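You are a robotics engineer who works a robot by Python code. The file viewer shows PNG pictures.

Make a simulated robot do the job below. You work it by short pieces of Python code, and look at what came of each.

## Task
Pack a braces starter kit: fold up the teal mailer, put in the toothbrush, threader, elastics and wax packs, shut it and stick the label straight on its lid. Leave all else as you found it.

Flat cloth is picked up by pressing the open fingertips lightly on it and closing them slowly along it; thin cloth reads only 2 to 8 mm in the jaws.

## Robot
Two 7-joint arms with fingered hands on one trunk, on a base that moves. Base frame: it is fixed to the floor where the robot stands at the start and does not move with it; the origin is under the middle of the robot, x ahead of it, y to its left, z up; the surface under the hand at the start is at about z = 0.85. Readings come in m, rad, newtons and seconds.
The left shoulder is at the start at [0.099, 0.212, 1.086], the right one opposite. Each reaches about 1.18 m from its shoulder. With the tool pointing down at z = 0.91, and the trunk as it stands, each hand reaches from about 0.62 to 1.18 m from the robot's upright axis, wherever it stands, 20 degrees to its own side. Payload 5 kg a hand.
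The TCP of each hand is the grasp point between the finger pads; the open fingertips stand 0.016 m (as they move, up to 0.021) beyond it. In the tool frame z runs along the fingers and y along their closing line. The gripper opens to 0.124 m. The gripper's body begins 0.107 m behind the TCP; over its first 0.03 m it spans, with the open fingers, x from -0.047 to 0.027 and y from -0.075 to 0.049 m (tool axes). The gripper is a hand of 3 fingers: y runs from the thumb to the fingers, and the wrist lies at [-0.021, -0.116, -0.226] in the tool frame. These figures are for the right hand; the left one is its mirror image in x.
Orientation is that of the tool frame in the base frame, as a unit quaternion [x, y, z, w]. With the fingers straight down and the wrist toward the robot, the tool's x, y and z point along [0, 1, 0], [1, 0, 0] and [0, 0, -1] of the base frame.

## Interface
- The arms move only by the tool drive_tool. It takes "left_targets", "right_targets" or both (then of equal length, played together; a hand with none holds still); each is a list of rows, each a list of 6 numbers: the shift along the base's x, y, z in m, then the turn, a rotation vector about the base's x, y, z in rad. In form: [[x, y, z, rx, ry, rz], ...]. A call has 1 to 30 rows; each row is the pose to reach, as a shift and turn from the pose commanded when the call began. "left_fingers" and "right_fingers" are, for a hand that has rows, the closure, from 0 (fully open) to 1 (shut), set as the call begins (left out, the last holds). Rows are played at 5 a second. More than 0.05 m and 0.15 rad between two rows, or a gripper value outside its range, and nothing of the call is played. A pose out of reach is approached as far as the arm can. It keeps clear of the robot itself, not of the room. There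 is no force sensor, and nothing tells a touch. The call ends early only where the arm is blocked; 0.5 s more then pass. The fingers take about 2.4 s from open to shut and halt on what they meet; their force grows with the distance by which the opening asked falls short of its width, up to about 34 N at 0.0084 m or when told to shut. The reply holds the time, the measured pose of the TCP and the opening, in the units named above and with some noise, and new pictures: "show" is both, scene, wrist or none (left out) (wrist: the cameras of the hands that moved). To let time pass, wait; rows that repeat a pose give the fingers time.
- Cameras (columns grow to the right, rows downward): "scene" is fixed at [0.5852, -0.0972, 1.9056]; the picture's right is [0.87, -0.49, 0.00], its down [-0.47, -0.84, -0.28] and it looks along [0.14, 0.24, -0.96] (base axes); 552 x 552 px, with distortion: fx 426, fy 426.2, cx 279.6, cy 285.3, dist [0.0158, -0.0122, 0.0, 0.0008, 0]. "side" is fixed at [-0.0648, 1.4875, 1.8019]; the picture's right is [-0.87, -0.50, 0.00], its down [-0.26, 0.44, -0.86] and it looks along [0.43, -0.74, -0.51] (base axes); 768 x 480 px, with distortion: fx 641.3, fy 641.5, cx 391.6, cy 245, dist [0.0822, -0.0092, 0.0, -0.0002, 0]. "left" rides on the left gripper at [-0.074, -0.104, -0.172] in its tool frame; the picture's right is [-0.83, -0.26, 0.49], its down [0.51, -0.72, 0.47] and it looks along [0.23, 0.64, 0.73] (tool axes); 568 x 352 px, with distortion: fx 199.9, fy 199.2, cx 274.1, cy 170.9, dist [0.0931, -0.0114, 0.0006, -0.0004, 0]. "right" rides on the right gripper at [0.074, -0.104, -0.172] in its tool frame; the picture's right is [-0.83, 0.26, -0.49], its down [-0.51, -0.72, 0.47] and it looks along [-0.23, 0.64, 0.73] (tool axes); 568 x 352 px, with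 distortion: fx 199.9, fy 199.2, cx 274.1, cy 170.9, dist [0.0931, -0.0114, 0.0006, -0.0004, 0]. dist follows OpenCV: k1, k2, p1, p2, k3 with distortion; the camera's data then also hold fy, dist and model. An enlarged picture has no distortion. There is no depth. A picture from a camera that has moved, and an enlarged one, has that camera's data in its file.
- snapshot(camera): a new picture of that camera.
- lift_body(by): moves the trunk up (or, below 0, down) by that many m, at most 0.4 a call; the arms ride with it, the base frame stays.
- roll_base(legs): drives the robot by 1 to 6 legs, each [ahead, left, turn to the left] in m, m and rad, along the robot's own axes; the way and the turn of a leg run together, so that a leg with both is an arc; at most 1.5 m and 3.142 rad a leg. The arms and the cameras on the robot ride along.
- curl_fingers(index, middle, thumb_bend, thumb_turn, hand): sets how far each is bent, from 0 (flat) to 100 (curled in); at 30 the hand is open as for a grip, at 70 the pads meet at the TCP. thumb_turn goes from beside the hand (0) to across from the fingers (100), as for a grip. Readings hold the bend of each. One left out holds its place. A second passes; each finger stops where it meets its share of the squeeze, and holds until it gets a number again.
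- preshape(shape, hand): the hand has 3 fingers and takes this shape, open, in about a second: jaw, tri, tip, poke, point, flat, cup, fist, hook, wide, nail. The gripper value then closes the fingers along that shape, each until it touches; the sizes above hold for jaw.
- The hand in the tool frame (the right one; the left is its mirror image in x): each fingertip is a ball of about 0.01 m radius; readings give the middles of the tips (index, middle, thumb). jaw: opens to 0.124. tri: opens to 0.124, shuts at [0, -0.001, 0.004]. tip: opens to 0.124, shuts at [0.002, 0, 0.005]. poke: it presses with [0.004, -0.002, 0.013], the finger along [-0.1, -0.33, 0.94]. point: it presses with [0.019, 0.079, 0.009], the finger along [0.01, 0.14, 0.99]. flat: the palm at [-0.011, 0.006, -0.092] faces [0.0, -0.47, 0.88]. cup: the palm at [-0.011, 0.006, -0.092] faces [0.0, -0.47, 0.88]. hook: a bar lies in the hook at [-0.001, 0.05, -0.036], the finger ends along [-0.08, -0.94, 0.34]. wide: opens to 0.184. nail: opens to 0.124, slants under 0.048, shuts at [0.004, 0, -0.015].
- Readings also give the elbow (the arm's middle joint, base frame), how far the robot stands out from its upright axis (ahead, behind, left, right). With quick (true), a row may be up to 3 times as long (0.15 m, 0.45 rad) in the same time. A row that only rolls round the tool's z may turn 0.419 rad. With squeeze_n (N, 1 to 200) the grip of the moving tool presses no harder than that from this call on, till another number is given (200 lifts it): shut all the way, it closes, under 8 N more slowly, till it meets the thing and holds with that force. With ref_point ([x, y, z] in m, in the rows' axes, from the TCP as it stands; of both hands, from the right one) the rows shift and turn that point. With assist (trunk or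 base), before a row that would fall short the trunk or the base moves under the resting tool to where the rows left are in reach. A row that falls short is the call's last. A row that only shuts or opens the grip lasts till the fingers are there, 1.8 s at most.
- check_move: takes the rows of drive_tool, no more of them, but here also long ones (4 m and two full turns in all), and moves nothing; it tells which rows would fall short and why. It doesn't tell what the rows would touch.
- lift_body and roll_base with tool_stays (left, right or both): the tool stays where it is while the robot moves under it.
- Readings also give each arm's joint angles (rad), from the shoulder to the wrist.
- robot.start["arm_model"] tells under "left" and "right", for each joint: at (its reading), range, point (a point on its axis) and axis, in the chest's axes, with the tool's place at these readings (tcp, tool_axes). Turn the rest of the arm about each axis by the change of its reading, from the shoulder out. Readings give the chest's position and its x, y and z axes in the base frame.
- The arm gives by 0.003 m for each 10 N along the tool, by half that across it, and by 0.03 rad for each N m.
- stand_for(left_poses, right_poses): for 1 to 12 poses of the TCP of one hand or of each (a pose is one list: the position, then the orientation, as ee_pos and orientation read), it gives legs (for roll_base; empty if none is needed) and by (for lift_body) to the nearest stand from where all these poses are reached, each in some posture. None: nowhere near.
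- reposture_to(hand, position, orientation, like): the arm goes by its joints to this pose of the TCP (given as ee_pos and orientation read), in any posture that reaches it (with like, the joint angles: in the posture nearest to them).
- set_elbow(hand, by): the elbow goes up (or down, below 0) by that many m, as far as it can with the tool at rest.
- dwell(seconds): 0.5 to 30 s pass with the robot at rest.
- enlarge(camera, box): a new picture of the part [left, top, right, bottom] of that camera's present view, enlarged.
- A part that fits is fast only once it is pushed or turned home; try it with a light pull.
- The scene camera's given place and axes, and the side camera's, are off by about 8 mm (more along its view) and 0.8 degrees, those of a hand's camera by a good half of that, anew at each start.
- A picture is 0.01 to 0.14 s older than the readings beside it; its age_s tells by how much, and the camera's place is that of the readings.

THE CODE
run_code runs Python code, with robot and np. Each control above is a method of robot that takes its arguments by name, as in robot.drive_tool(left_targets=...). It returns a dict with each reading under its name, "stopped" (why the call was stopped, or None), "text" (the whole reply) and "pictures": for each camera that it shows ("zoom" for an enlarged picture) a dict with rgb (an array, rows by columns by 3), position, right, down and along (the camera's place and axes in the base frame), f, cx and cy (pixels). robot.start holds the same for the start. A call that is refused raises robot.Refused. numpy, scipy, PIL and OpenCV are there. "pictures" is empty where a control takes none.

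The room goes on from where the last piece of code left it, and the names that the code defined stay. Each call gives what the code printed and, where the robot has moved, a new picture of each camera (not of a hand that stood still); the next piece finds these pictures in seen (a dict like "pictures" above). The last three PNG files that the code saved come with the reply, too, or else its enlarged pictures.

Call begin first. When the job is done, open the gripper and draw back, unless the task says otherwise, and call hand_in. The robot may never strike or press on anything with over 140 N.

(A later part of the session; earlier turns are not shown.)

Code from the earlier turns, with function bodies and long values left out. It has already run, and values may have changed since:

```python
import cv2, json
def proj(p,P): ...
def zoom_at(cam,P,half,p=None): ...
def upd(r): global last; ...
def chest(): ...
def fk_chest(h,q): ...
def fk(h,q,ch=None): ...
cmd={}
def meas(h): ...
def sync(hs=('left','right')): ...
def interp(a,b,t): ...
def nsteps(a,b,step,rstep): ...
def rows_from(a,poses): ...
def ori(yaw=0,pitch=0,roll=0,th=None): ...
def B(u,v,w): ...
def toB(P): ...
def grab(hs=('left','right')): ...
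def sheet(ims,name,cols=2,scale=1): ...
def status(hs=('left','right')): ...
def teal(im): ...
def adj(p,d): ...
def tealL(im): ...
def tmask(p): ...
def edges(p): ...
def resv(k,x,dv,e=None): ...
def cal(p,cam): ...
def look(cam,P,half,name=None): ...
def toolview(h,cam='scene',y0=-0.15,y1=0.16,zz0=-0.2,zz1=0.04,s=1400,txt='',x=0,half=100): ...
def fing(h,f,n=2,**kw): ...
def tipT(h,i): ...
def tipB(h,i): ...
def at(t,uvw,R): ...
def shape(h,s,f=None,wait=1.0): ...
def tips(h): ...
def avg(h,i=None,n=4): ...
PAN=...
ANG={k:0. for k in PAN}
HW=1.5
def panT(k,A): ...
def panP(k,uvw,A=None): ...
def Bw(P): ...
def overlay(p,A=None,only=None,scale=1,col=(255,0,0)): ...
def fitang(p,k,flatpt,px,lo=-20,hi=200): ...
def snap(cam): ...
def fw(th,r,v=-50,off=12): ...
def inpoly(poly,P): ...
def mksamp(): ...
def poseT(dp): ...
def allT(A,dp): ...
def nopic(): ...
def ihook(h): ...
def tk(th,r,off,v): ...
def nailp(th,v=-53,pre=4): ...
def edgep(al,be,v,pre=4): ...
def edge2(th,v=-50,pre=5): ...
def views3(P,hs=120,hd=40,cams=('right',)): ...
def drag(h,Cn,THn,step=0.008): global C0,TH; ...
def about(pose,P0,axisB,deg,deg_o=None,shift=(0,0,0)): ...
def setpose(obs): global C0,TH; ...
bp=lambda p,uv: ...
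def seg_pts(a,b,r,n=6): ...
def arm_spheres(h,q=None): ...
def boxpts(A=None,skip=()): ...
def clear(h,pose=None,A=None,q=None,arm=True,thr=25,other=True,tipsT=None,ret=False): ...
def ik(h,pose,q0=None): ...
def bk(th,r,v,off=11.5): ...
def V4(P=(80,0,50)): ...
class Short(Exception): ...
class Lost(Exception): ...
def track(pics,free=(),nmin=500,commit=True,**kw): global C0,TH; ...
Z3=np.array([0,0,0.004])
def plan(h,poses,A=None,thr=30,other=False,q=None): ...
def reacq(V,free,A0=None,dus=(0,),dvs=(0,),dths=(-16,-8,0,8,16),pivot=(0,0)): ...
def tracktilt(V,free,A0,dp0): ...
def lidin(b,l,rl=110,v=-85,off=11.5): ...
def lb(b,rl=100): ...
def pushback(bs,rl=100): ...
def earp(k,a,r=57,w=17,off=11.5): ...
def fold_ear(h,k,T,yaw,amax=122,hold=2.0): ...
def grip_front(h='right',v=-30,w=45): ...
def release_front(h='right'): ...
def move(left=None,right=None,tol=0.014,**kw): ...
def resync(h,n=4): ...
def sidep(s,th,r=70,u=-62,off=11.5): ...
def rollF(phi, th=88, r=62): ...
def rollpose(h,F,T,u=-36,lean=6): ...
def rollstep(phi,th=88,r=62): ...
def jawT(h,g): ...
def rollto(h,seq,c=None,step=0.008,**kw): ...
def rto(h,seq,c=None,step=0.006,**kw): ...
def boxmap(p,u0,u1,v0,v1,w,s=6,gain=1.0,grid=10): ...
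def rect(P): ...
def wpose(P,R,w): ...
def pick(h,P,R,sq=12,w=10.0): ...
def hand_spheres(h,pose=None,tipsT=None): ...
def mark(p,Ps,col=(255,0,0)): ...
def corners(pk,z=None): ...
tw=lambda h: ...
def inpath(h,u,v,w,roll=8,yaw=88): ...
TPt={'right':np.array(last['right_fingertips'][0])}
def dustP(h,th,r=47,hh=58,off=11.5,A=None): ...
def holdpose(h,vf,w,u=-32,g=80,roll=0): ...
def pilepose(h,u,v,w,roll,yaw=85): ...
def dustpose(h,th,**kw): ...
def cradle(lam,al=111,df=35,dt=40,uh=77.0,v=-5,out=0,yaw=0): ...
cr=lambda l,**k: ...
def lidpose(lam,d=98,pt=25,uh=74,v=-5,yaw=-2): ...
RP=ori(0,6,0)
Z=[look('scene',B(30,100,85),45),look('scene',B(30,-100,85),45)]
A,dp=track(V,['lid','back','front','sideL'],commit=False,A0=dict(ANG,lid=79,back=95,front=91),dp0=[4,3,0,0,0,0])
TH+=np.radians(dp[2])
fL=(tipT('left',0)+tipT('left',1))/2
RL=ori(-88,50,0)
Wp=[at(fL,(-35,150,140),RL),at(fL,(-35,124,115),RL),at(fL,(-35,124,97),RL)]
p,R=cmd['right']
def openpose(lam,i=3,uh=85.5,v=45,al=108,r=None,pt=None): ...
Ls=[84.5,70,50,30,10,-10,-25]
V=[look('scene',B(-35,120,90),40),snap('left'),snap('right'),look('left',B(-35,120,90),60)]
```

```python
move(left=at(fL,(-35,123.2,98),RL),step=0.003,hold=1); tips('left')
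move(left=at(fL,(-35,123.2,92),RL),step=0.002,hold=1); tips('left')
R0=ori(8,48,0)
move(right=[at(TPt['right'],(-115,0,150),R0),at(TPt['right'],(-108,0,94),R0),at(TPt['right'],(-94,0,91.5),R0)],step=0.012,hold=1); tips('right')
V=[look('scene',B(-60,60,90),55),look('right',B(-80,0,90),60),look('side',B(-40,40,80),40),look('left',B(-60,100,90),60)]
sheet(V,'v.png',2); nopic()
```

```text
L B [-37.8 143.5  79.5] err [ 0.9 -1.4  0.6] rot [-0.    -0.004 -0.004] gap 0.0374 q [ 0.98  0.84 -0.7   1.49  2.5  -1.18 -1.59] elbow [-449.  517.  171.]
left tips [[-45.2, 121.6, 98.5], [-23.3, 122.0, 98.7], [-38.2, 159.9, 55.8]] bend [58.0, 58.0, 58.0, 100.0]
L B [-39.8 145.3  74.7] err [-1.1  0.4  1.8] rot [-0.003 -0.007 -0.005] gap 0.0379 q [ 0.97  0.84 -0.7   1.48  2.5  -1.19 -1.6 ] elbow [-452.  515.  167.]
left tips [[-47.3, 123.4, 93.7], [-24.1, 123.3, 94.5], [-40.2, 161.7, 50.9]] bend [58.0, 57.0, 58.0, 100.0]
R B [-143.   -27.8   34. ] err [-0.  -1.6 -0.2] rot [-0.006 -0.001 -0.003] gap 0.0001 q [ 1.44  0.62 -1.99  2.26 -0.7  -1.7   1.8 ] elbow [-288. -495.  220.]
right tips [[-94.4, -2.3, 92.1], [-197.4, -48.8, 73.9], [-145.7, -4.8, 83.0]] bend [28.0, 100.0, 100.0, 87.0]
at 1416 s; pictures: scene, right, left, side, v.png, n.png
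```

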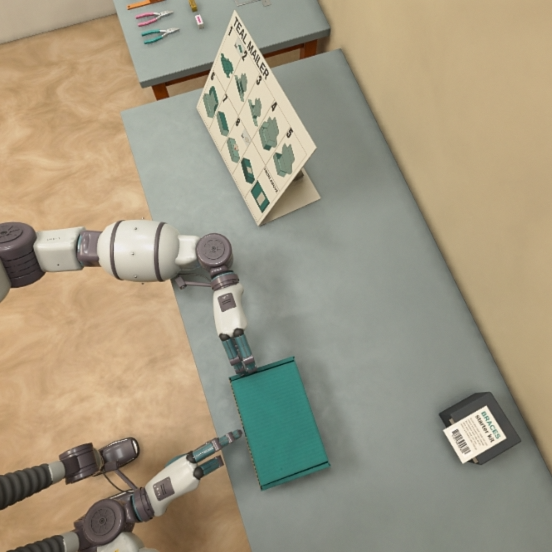

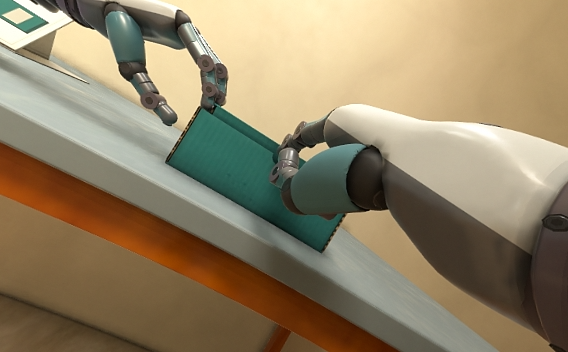

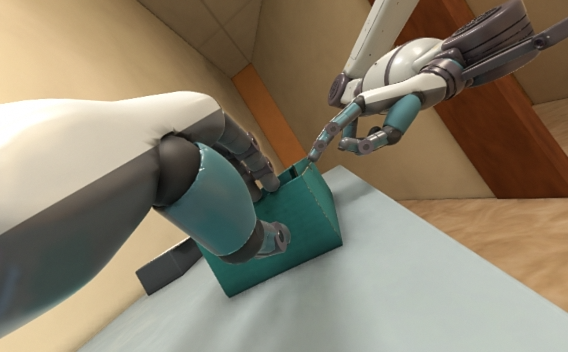

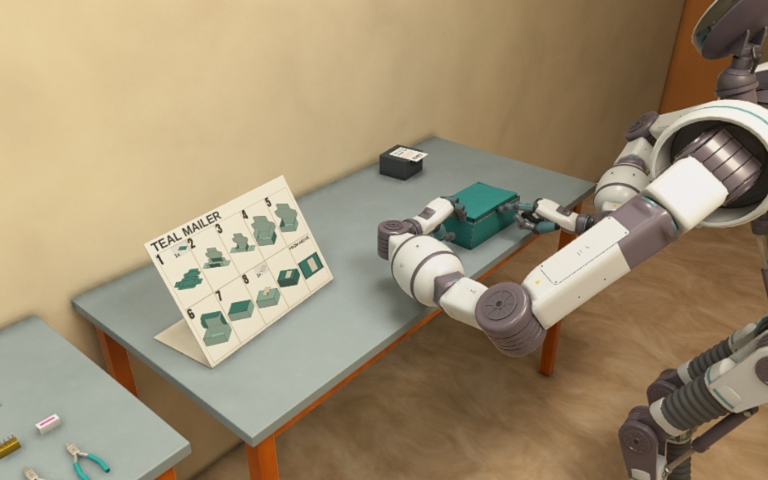

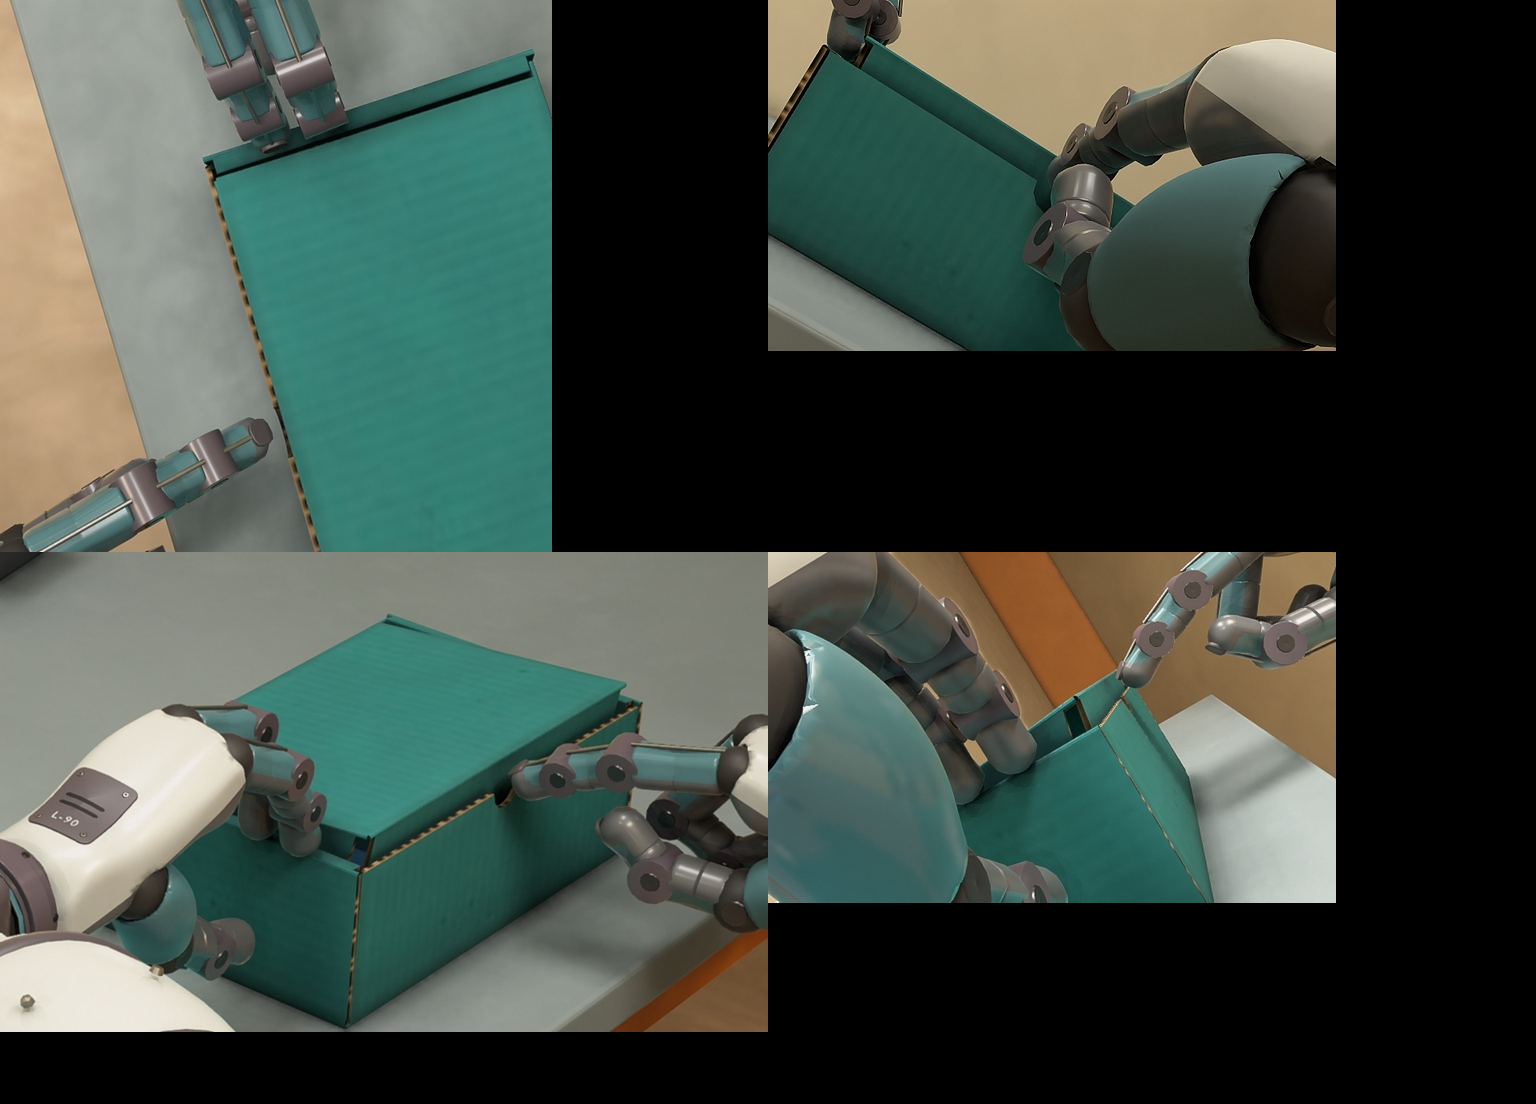

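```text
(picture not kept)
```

```python
move(left=at(fL,(-35,122.8,88),RL),step=0.002,hold=1); tips('left')
move(right=[at(TPt['right'],(-82,0,91),R0),at(TPt['right'],(-73,0,91.5),R0)],step=0.003,hold=1); tips('right')
Z=[look('side',B(-40,40,90),45)]
move(right=[openpose(l,v=0,i=i)[0] for l,i in((82,1.5),(78,3),(74,3),(70,3))],step=0.004,hold=1); tips('right'); status(['left'])
V=[look('scene',B(0,0,90),90),snap('left'),snap('right'),look('side',B(-20,20,100),55)]
A,dp=track(V,['lid','back'],commit=False,A0=dict(ANG,lid=75,back=86))
sheet(Z+[V[3],V[0],V[1]],'v.png',2); nopic()
```

```text
L B [-39.5 144.7  72.9] err [-0.8  0.2  4. ] rot [-0.007 -0.004 -0.004] gap 0.0387 q [ 0.96  0.83 -0.7   1.47  2.51 -1.19 -1.6 ] elbow [-451.  512.  164.]
left tips [[-46.9, 122.9, 92.0], [-23.3, 122.2, 92.8], [-39.9, 160.9, 49.1]] bend [58.0, 57.0, 58.0, 100.0]
R B [-122.5  -27.2   33.2] err [-0.5 -1.  -1. ] rot [-0.002 -0.006 -0.003] gap 0.0001 q [ 1.47  0.62 -1.99  2.23 -0.67 -1.66  1.82] elbow [-281. -498.  228.]
right tips [[-74.1, -2.0, 91.6], [-177.1, -48.4, 72.7], [-125.4, -4.4, 82.3]] bend [28.0, 100.0, 100.0, 87.0]
R B [-113.9  -27.7   72.4] err [-0.1 -1.1 -0.3] rot [ 0.001 -0.008  0.001] gap 0.0001 q [ 1.52  0.65 -1.92  2.3  -0.54 -1.64  1.77] elbow [-275. -508.  251.]
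right tips [[-61.5, -0.8, 129.5], [-166.2, -48.8, 115.0], [-114.2, -4.6, 121.5]] bend [26.0, 100.0, 100.0, 87.0]
L B [-39.1 143.7  74.9] err [-0.4 -0.8  6. ] rot [-0.007 -0.005 -0.001] gap 0.038 q [ 0.97  0.83 -0.7   1.47  2.51 -1.19 -1.6 ] elbow [-449.  515.  164.]
dp [9.1 2.4 4.2 0.  0.  0. ] {'lid': (73.2, 0.7), 'back': (86.9, 0.2)} n 340 med 0.49
at 1423 s; pictures: scene, right, side, v.png, n.png
```

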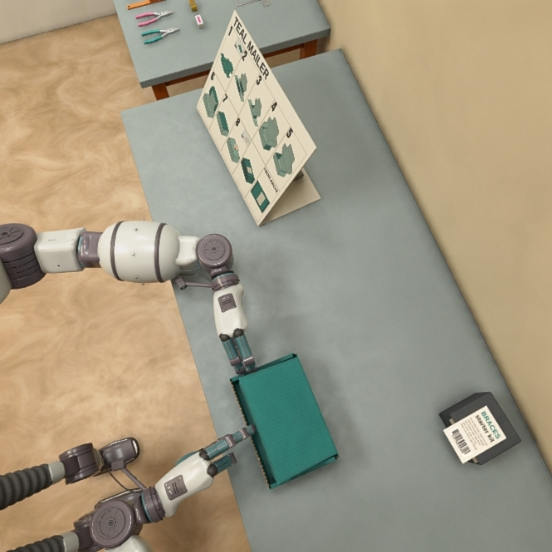

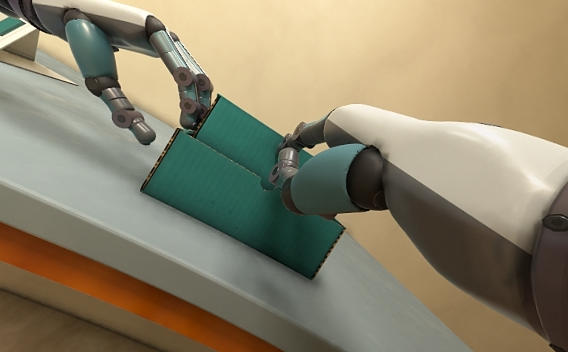

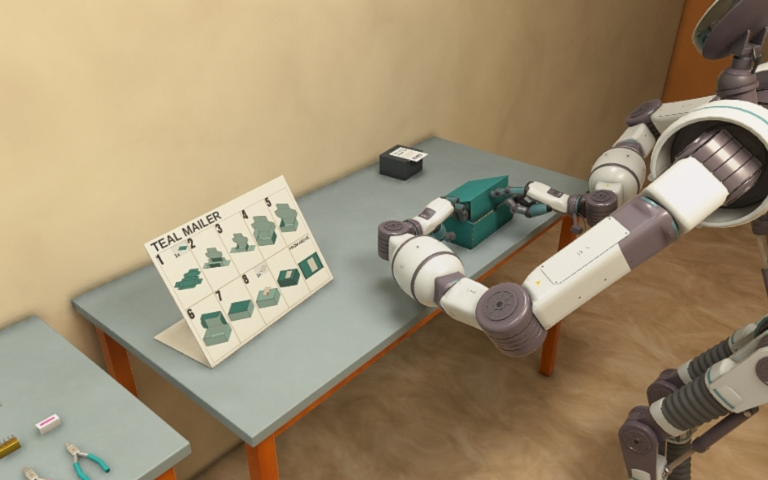

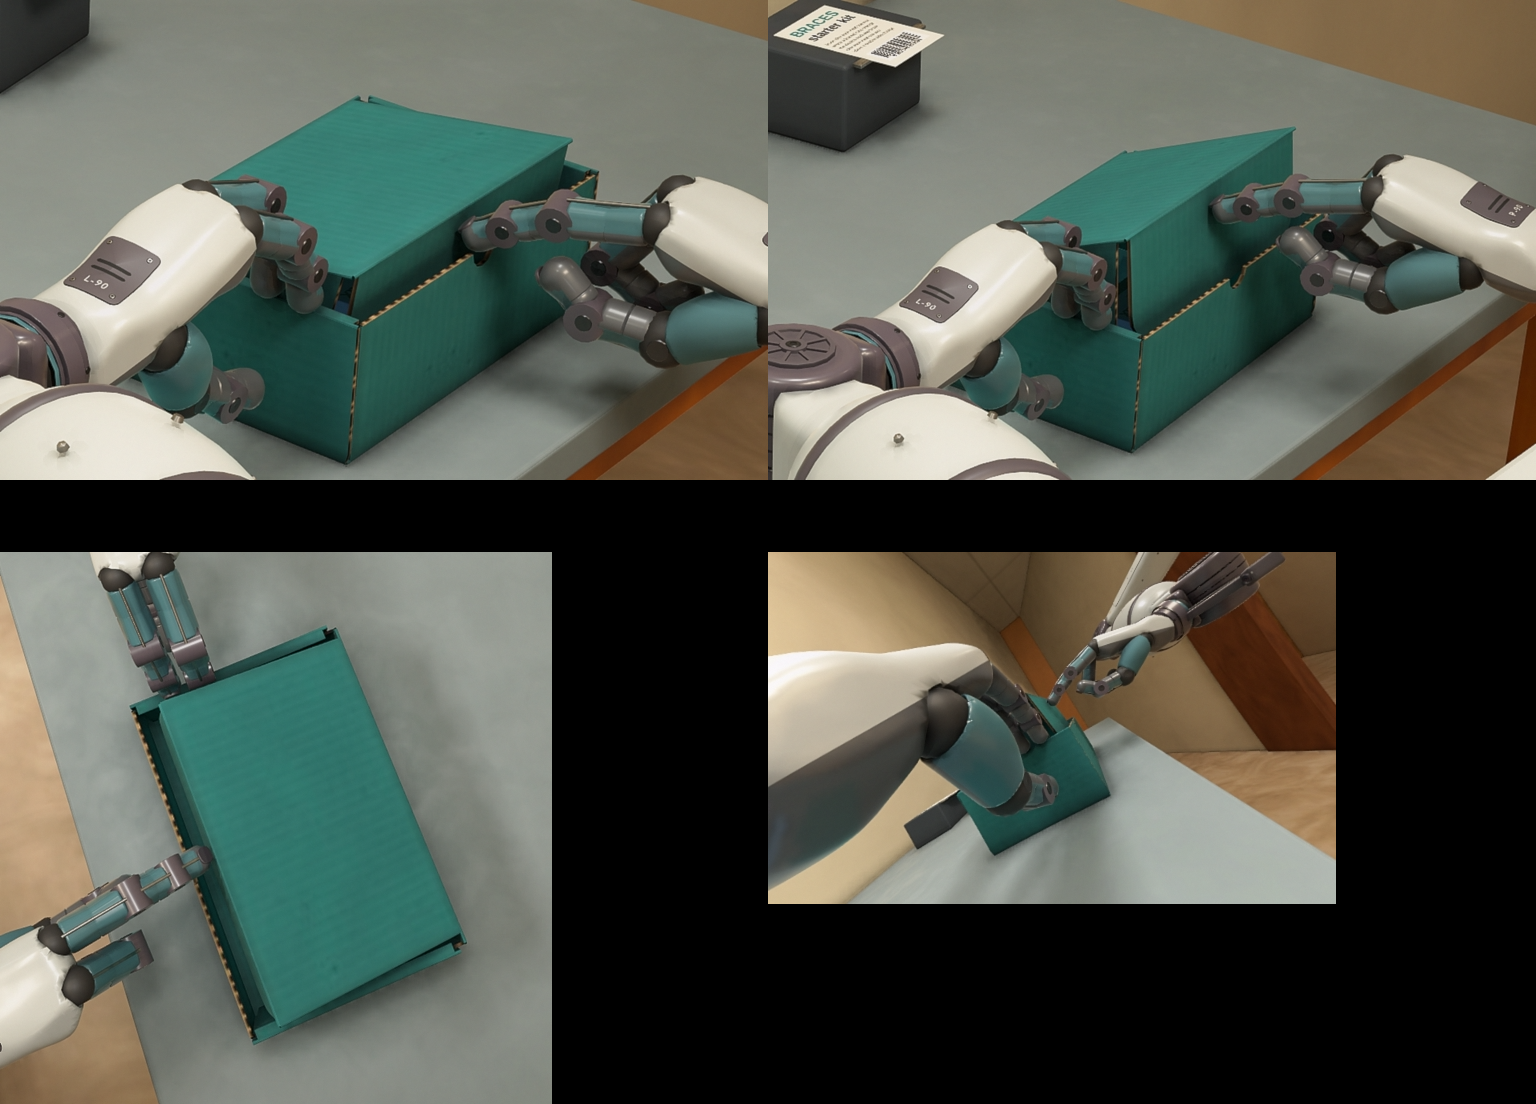

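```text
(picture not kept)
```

```python
A,dp=track(V,['lid','back','tuck','front'],commit=False,A0=dict(ANG,lid=73,back=87),dp0=[9,2.4,4.2,0,0,0],pose=(0,1,2,3,4,5))
Ts=allT(A,dp); t=tipB('right',0); print('tip in tuck frame',np.round((np.linalg.inv(Ts['tuck'])@np.r_[t,1])[:3]-[308.6,0,1.5],1))
def ov2(p,A,dp,only=None):
    Ts=allT(A,dp); im=np.asarray(p['rgb']).astype(np.uint8).copy()
    for k in (only or PAN):
        poly=np.array([(u,v,HW) for u,v in PAN[k][3]]); Q=[]
        for a,b in zip(poly,np.roll(poly,-1,0)):
            n=max(1,int(np.linalg.norm(b-a)/5)); Q+=[a+(b-a)*j/n for j in range(n)]
        uv=proj(p,Bw(np.array(Q)@Ts[k][:3,:3].T+Ts[k][:3,3]))
        for a in uv:
            if abs(a).max()<5000: cv2.circle(im,(int(a[0]*16),int(a[1]*16)),12,(255,0,0),-1,cv2.LINE_AA,4)
    return im
sheet([ov2(v,A,dp,['lid','tuck','front','sideL','back']) for v in V],'v.png',2)
```

```text
dp [ 9.3  3.2  4.5 -2.   0.5  0.3] {'lid': (77.4, 0.7), 'back': (85.5, 0.4), 'tuck': (101.8, 1.0), 'front': (91.7, 0.3)} n 344 med 0.32
tip in tuck frame [ -2.2   2.7 -15.8]
at 1423 s; pictures: v.png
```

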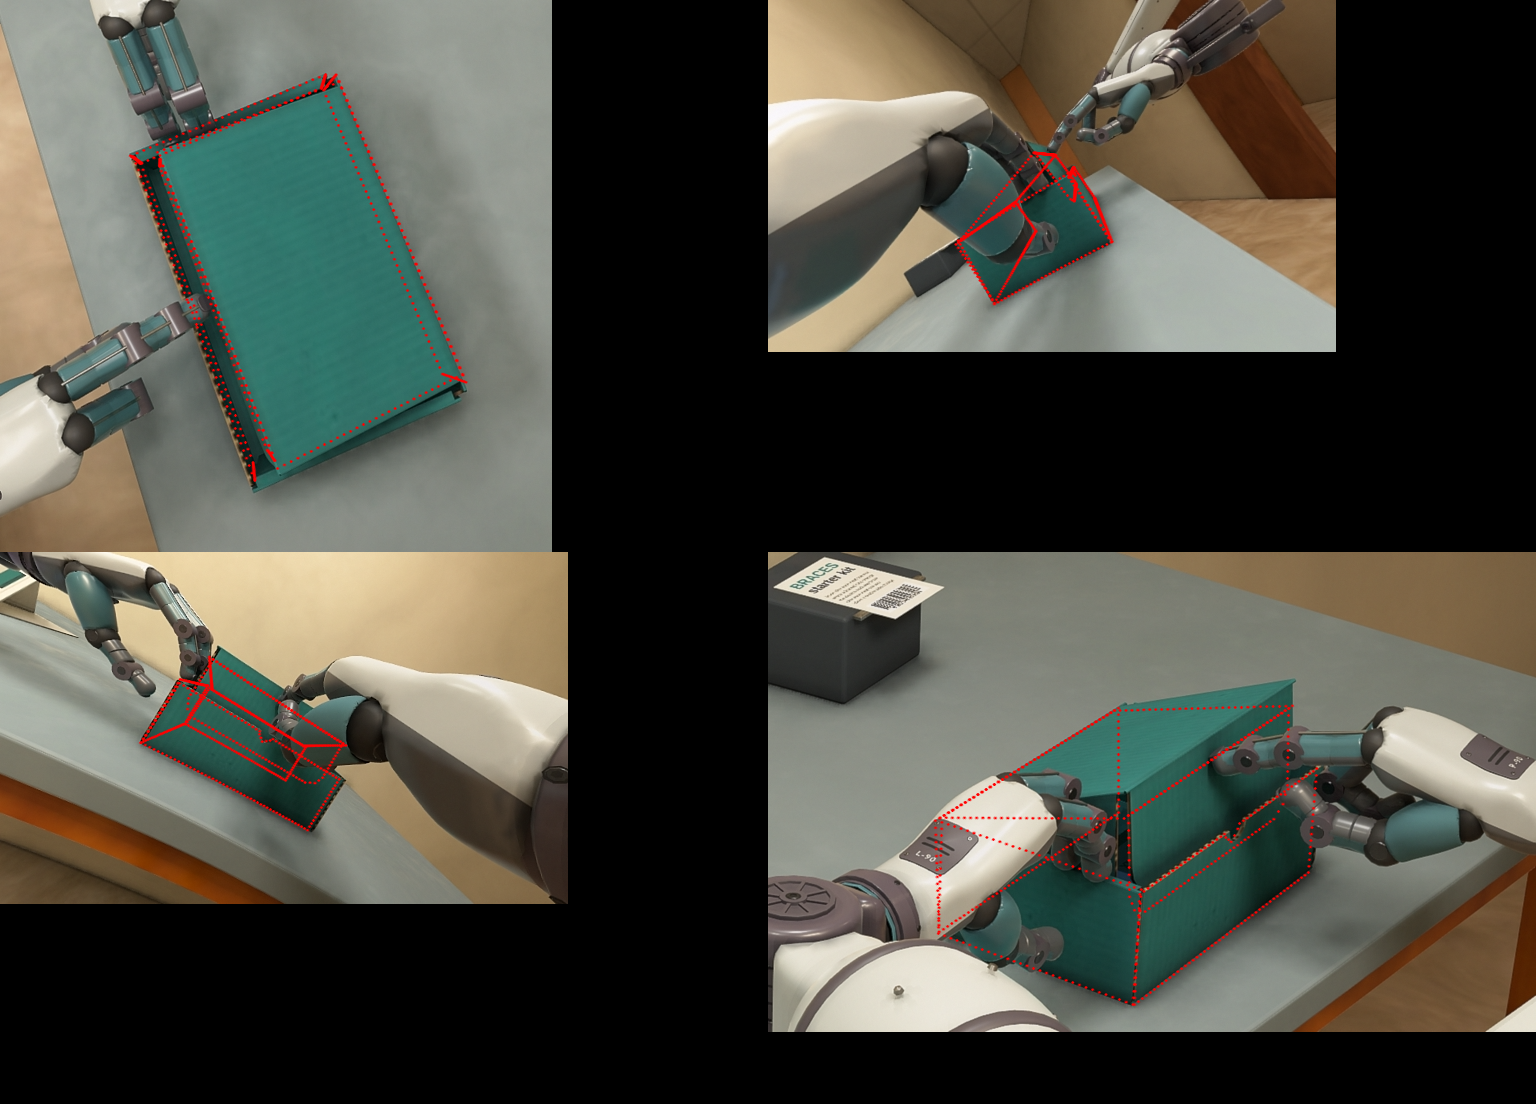

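```python
A,dp=track(V,['lid','back','tuck','front'],commit=False,A0=dict(ANG,lid=69,back=85.5,tuck=108),dp0=[9.3,3.2,4.5,0,0,0],rng=(6,4,2.5,2))
Ts=allT(A,dp); t=tipB('right',0); print('tip in tuck frame',np.round((np.linalg.inv(Ts['tuck'])@np.r_[t,1])[:3]-[308.6,0,1.5],1))
sheet([ov2(v,A,dp,['lid','tuck','front','sideL','back']) for v in V],'v.png',2)
```

```text
dp [9.3 2.4 4.2 0.  0.  0. ] {'lid': (67.2, 0.3), 'back': (89.1, 0.2), 'tuck': (110.7, 0.4), 'front': (91.0, 0.2)} n 383 med 0.39
tip in tuck frame [ 15.1   2.  -14.8]
at 1423 s; pictures: v.png
```

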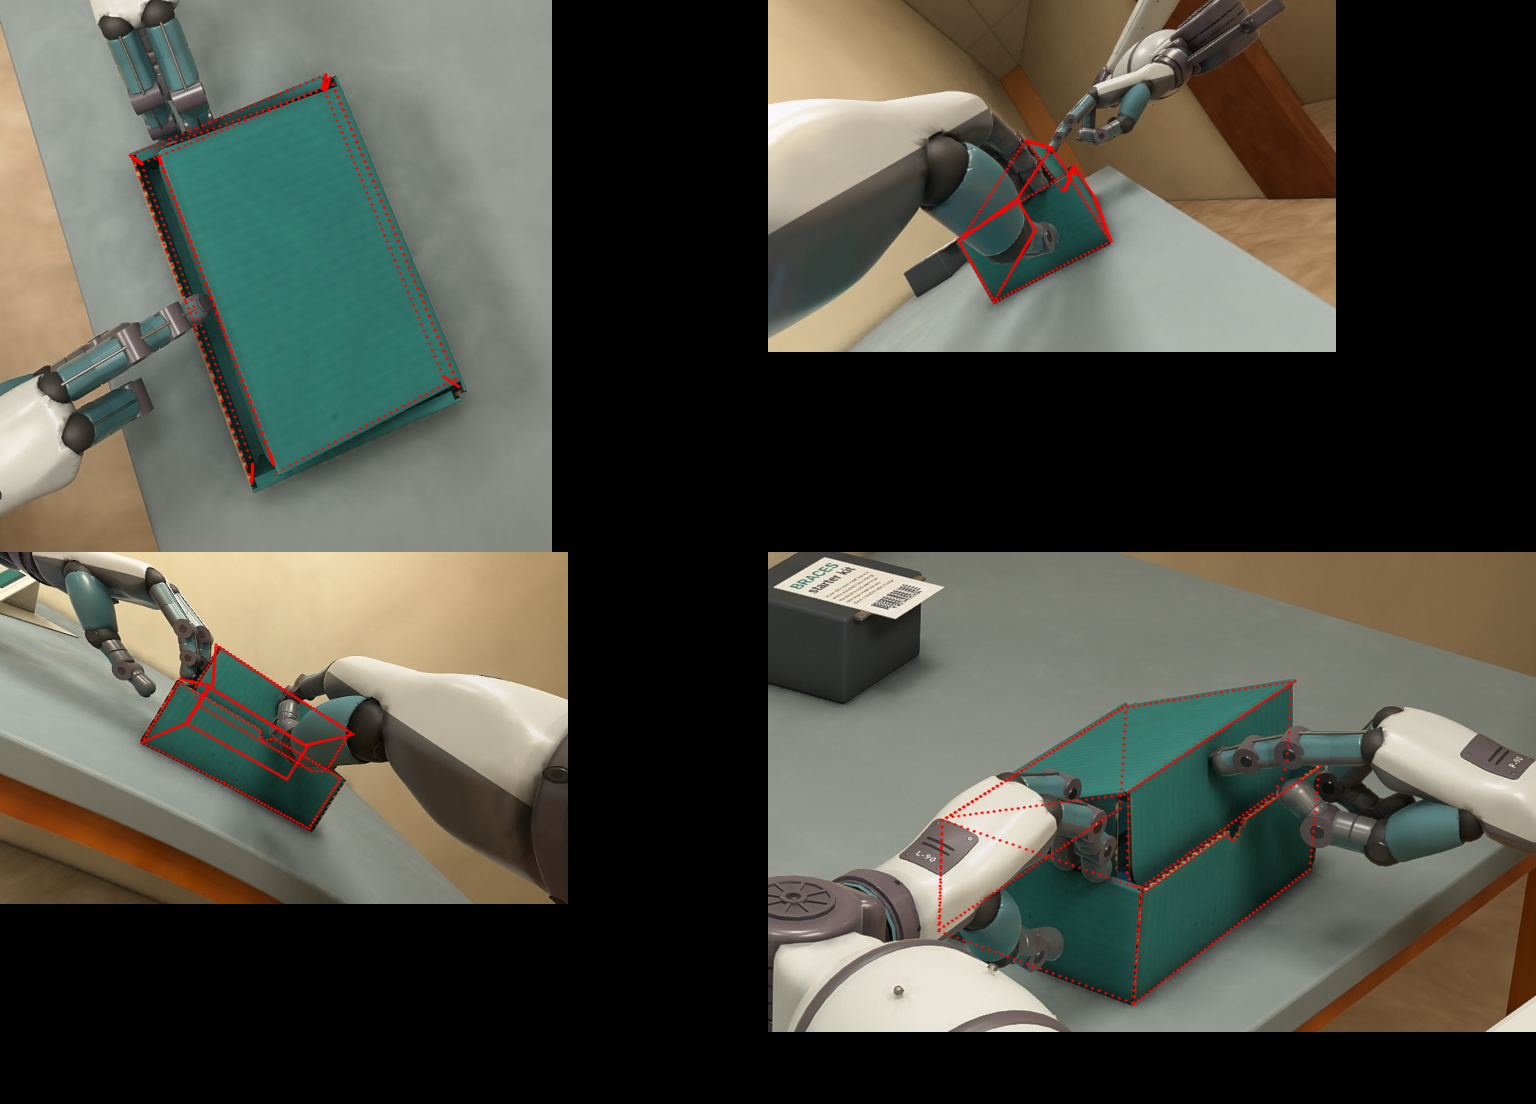

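```python
C0=B(dp[0],dp[1],0); TH+=np.radians(dp[2]); ANG.update(A); ANG.update(back=86.5,lid=70)
p,R=cmd['right']; Pc=toB(p+R.apply(TPt['right'])); print(Pc)
d_=lambda x:np.array([-np.sin(np.radians(x)),np.cos(np.radians(x))]); n_=lambda x:np.array([np.cos(np.radians(x)),np.sin(np.radians(x))])
lam0=66.5; al0=110; Hh=np.array([83.5,84.2]); e=Pc[[0,2]]-Hh-147.3*d_(lam0); r0=e@d_(lam0+al0); o0=e@n_(lam0+al0); print(r0,o0)
pt0=np.interp(70,[-25,30,85],[18,36,48])
def op2(lam,i=0):
    pt=np.interp(lam,[-25,30,lam0],[14,34,pt0]); r=r0+((lam0-lam)-(pt0-pt))*np.pi/180*10
    P=Hh+147.3*d_(lam)+r*d_(lam+al0)+(o0-i)*n_(lam+al0)
    return at(TPt['right'],(P[0],Pc[1],P[1]),ori(3.8,pt,0))
print(toB(op2(lam0)[0]),toB(p))
move(right=[op2(l,i) for l,i in zip(np.linspace(62,35,7),np.linspace(0.5,2,7))],step=0.006,hold=1); tips('right'); status(['left'])
V=[look('scene',B(0,0,90),100),snap('left'),snap('right'),look('side',B(0,20,130),65)]
A,dp=track(V,['lid','back','tuck'],commit=False,A0=dict(ANG,lid=39,back=86))
sheet([ov2(v,A,dp,['lid','tuck','front','sideL','back']) for v in V],'v.png',2); nopic()
```

```text
[-70.9695   2.8497 126.9215]
17.167854262728042 18.372719844187127
[-124.9245  -19.8761   72.6664] [-124.9318  -19.8587   72.6664]
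R B [-88.  -21.2 150.7] err [ 0.5 -0.8 -1.7] rot [ 0.    -0.001 -0.004] gap 0.0001 q [ 1.67  0.67 -1.74  2.35 -0.11 -1.58  1.66] elbow [-302. -495.  319.]
right tips [[-25.5, 0.8, 196.2], [-133.8, -37.7, 201.9], [-78.3, 2.3, 198.6]] bend [28.0, 100.0, 100.0, 87.0]
L B [-37.6 145.   75.1] err [-0.2 -0.3  6.2] rot [-0.012 -0.005 -0.003] gap 0.0373 q [ 0.96  0.83 -0.7   1.47  2.51 -1.19 -1.6 ] elbow [-422.  542.  168.]
dp [ 1.3 -0.1  0.4  0.   0.   0. ] {'lid': (49.5, 0.7), 'back': (84.6, 0.4), 'tuck': (104.4, 0.7)} n 358 med 0.37
at 1428 s; pictures: scene, right, side, v.png, n.png
```

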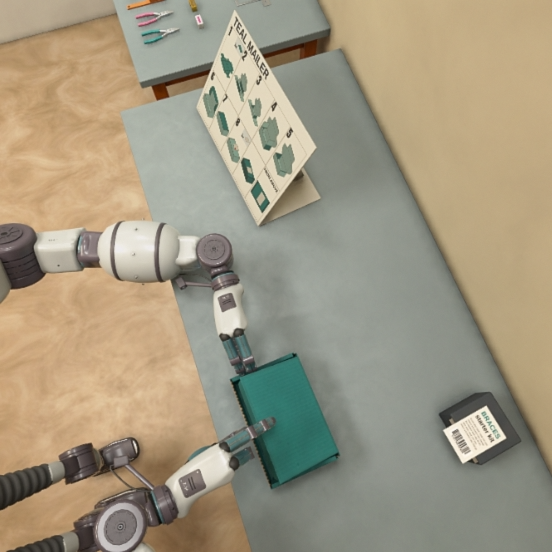

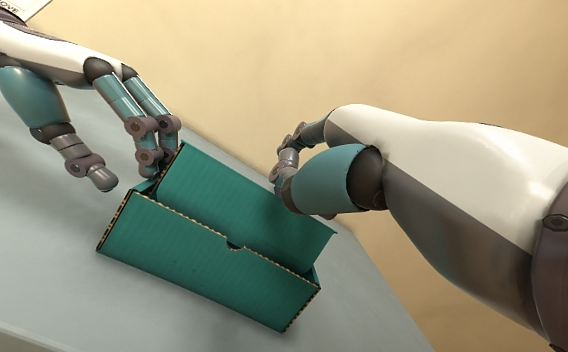

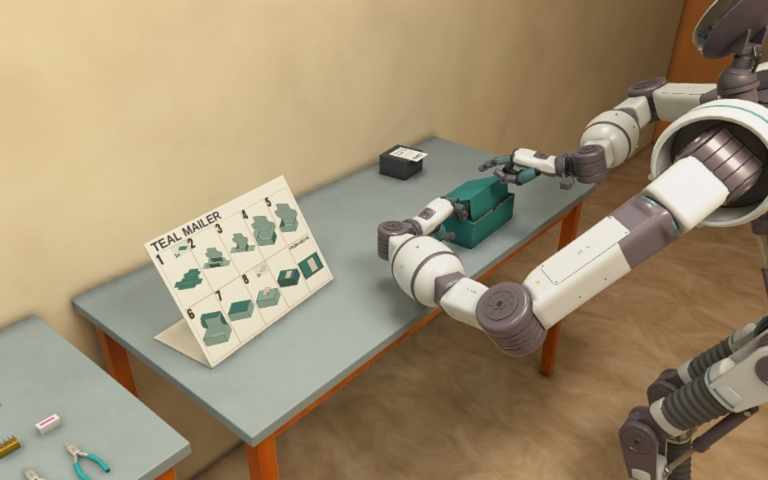

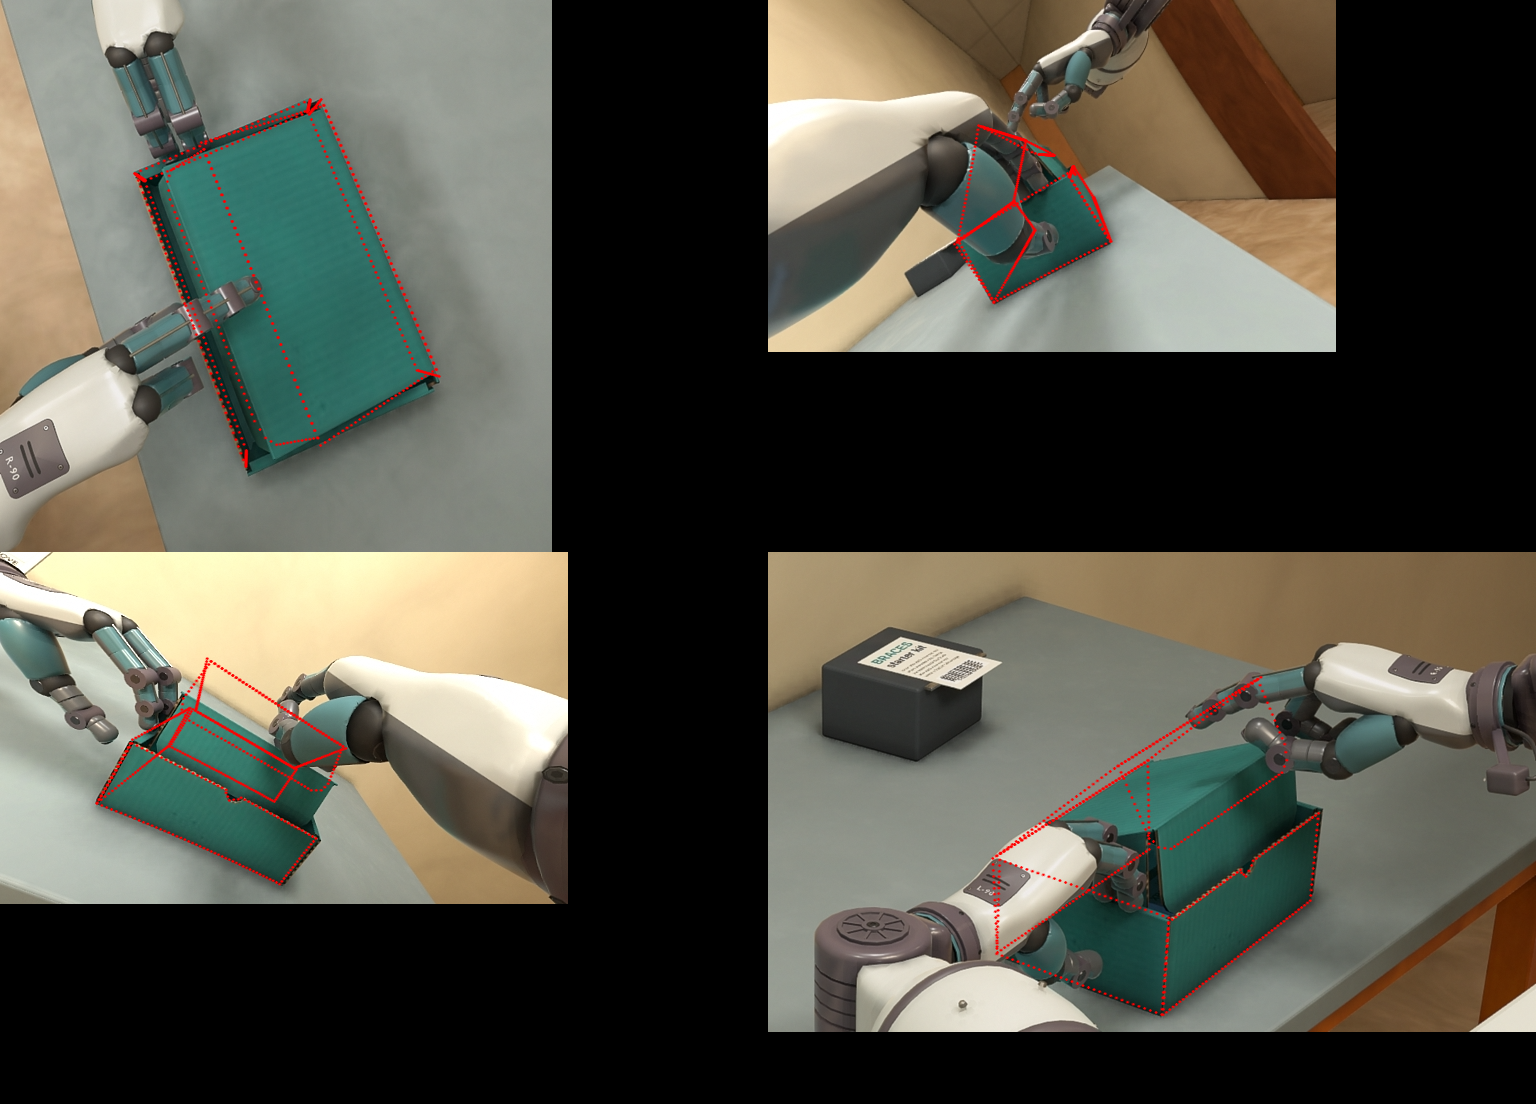

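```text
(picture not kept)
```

```python
A,dp=track(V,['lid','back','tuck','front'],commit=False,A0=dict(ANG,lid=70,back=86,tuck=108),dp0=[1.3,0,0.4,0,0,0],rng=(8,6,4,2.5,2))
Z=[look('right',B(-35,115,105),40),look('scene',B(-35,115,105),30),look('side',B(-35,115,105),25),ov2(V[3],A,dp,['lid','tuck','front','sideL','back','dustL'])]
sheet(Z,'v.png',2); tips('left')
```

```text
dp [ 1.3 -0.5  0.3  0.   0.   0. ] {'lid': (65.8, 0.3), 'back': (89.0, 0.2), 'tuck': (108.1, 0.4), 'front': (90.9, 0.1)} n 469 med 0.39
left tips [[-46.6, 123.9, 94.3], [-23.3, 122.2, 93.5], [-36.8, 161.1, 51.2]] bend [58.0, 58.0, 58.0, 100.0]
at 1428 s; pictures: v.png
```

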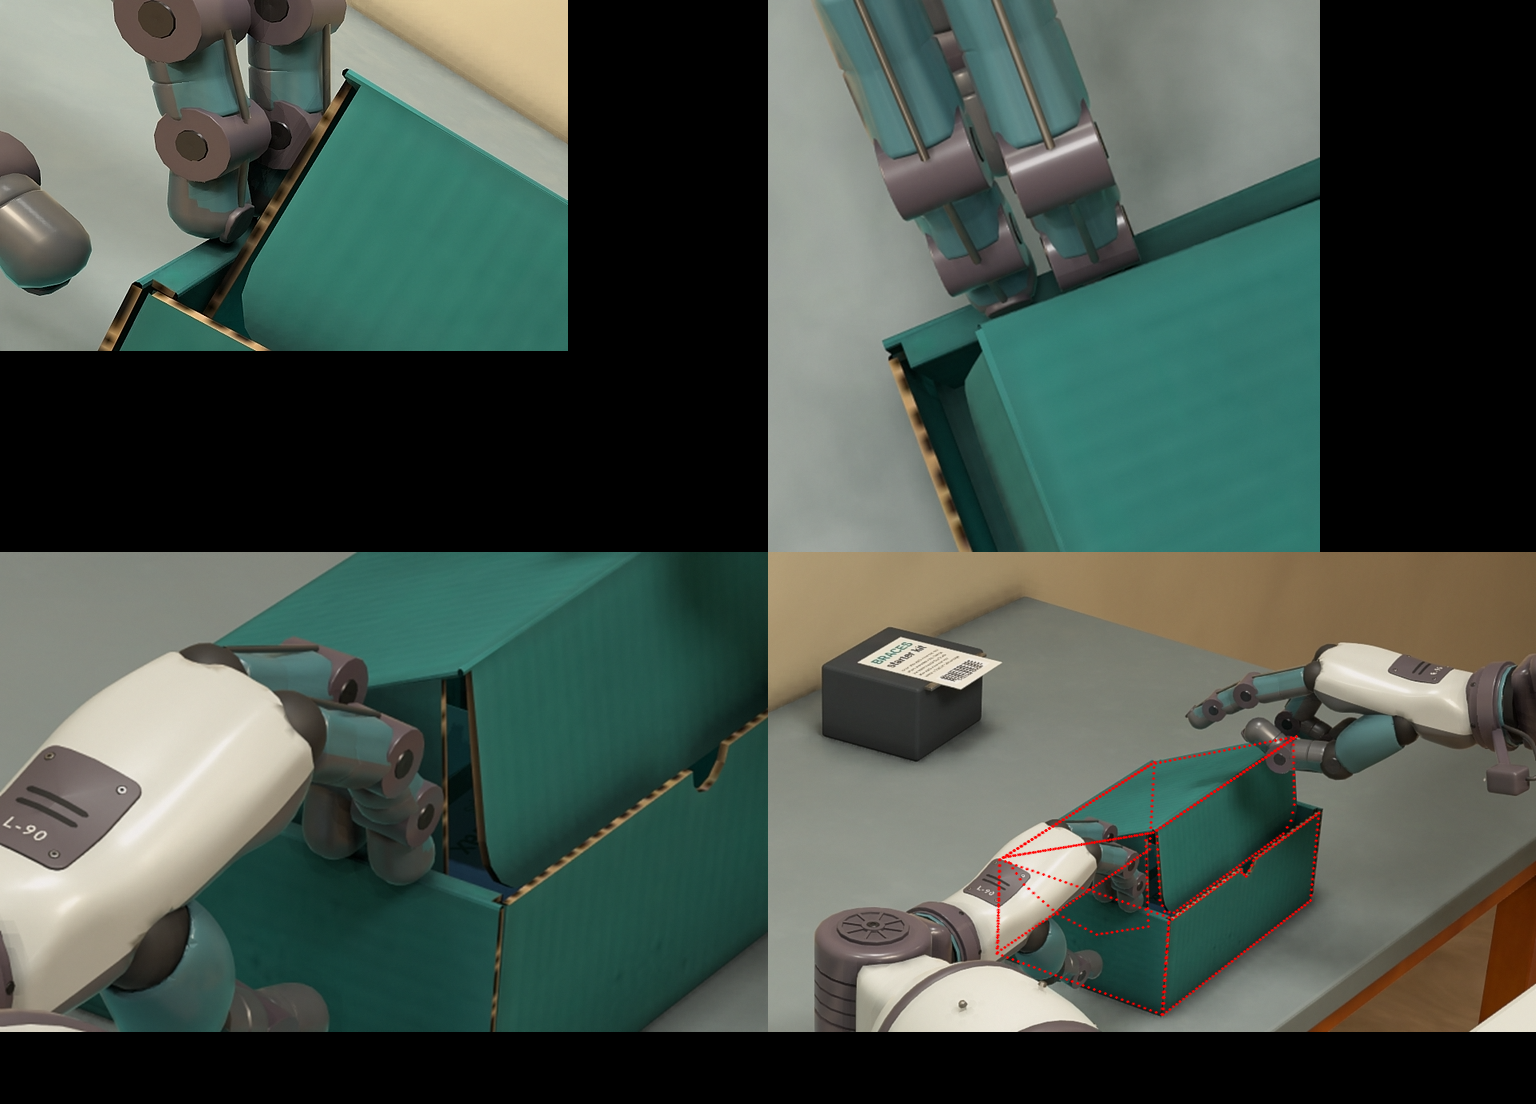

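```python
C0=B(dp[0],dp[1],0); TH+=np.radians(dp[2]); ANG.update(A)
def op3(lam,o=9.5,uh=85.5,v=80,al=110,r0=9,l0=65):
    pt=np.interp(lam,[-25,30,65],[14,34,44]); r=r0+((l0-lam)-(44-pt))*np.pi/180*10
    P=np.array([uh,84.2])+147.3*d_(lam)+r*d_(lam+al)+o*n_(lam+al)
    return at(TPt['right'],(P[0],v,P[1]),ori(6,pt,0))
R0=ori(6,44,0)
Wp=[at(TPt['right'],(-85,20,200),R0),at(TPt['right'],(-95,80,150),R0),op3(65,o=25),op3(65,o=14),op3(64,o=10.5)]
plan('right',Wp+[op3(40),op3(0)],A=[ANG]*5+[dict(ANG,back=85,lid=45),dict(ANG,back=85,lid=5)],thr=25,other=True)
move(right=Wp[:3],step=0.015,hold=1,quiet=True)
move(right=Wp[3:],step=0.003,hold=1); tips('right')
Z=[look('side',B(-40,80,120),40)]
move(right=[op3(l) for l in np.linspace(61,45,5)],step=0.005,hold=1); tips('right'); status(['left'])
V=[look('scene',B(0,0,90),100),snap('left'),snap('right'),look('side',B(0,20,130),65)]
A,dp=track(V,['lid','back','tuck'],commit=False,A0=dict(ANG,lid=49,back=86))
sheet(Z+[ov2(v,A,dp,['lid','tuck','front','sideL','back']) for v in (V[3],V[0],V[2])],'v.png',2); nopic()
```

```text
0 [ 1.61  0.65 -1.85  2.43 -0.39 -1.67  1.68] 0.0 right clear: 
1 [ 1.52  0.49 -1.88  2.31 -0.46 -1.74  1.69] 0.0 right clear: 
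2 [ 1.53  0.49 -1.88  2.26 -0.45 -1.69  1.71] 0.0 right clear: index-tuck:8 index-lid:13
3 [ 1.53  0.5  -1.87  2.24 -0.44 -1.66  1.72] 0.0 right clear: index-tuck:-2 index-lid:3 index-dustL:24
4 [ 1.54  0.5  -1.86  2.24 -0.43 -1.65  1.72] 0.0 right clear: index-tuck:-7 index-lid:-2 index-dustL:22
5 [ 1.64  0.52 -1.73  2.27 -0.13 -1.61  1.64] 0.0 right clear: index-tuck:-2 index-lid:5 index-dustL:24
6 [ 1.77  0.51 -1.53  2.09  0.36 -1.45  1.46] 0.0 right clear: index-tuck:-1 index-lid:9 index-dustL:24 thumb-tuck:24
R B [-114.3   57.3   90.1] err [-2.   2.1  2.6] rot [ 0.002 -0.019  0.005] gap 0.1188 q [ 1.55  0.5  -1.88  2.24 -0.45 -1.66  1.73] elbow [-285. -424.  250.]
right tips [[-62.3, 81.8, 145.7], [-166.8, 37.7, 133.0], [-113.5, 80.3, 139.2]] bend [28.0, 100.0, 100.0, 87.0]
R B [-91.4  54.4 134.8] err [-0.6 -0.2  0.5] rot [-0.003 -0.007  0.003] gap 0.1188 q [ 1.63  0.52 -1.76  2.27 -0.2  -1.62  1.66] elbow [-273. -430.  283.]
right tips [[-33.7, 79.0, 183.2], [-139.2, 35.7, 183.4], [-85.5, 78.2, 183.2]] bend [29.0, 100.0, 100.0, 87.0]
L B [-37.9 145.4  75.4] err [ 0.  -0.6  6.5] rot [-0.009 -0.006 -0.   ] gap 0.0378 q [ 0.97  0.83 -0.7   1.48  2.51 -1.19 -1.6 ] elbow [-420.  545.  166.]
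dp [7.3 0.4 2.2 0.  0.  0. ] {'lid': (45.0, 0.4), 'back': (88.5, 0.3), 'tuck': (113.7, 0.4)} n 421 med 0.41
at 1436 s; pictures: scene, right, side, v.png, n.png
```

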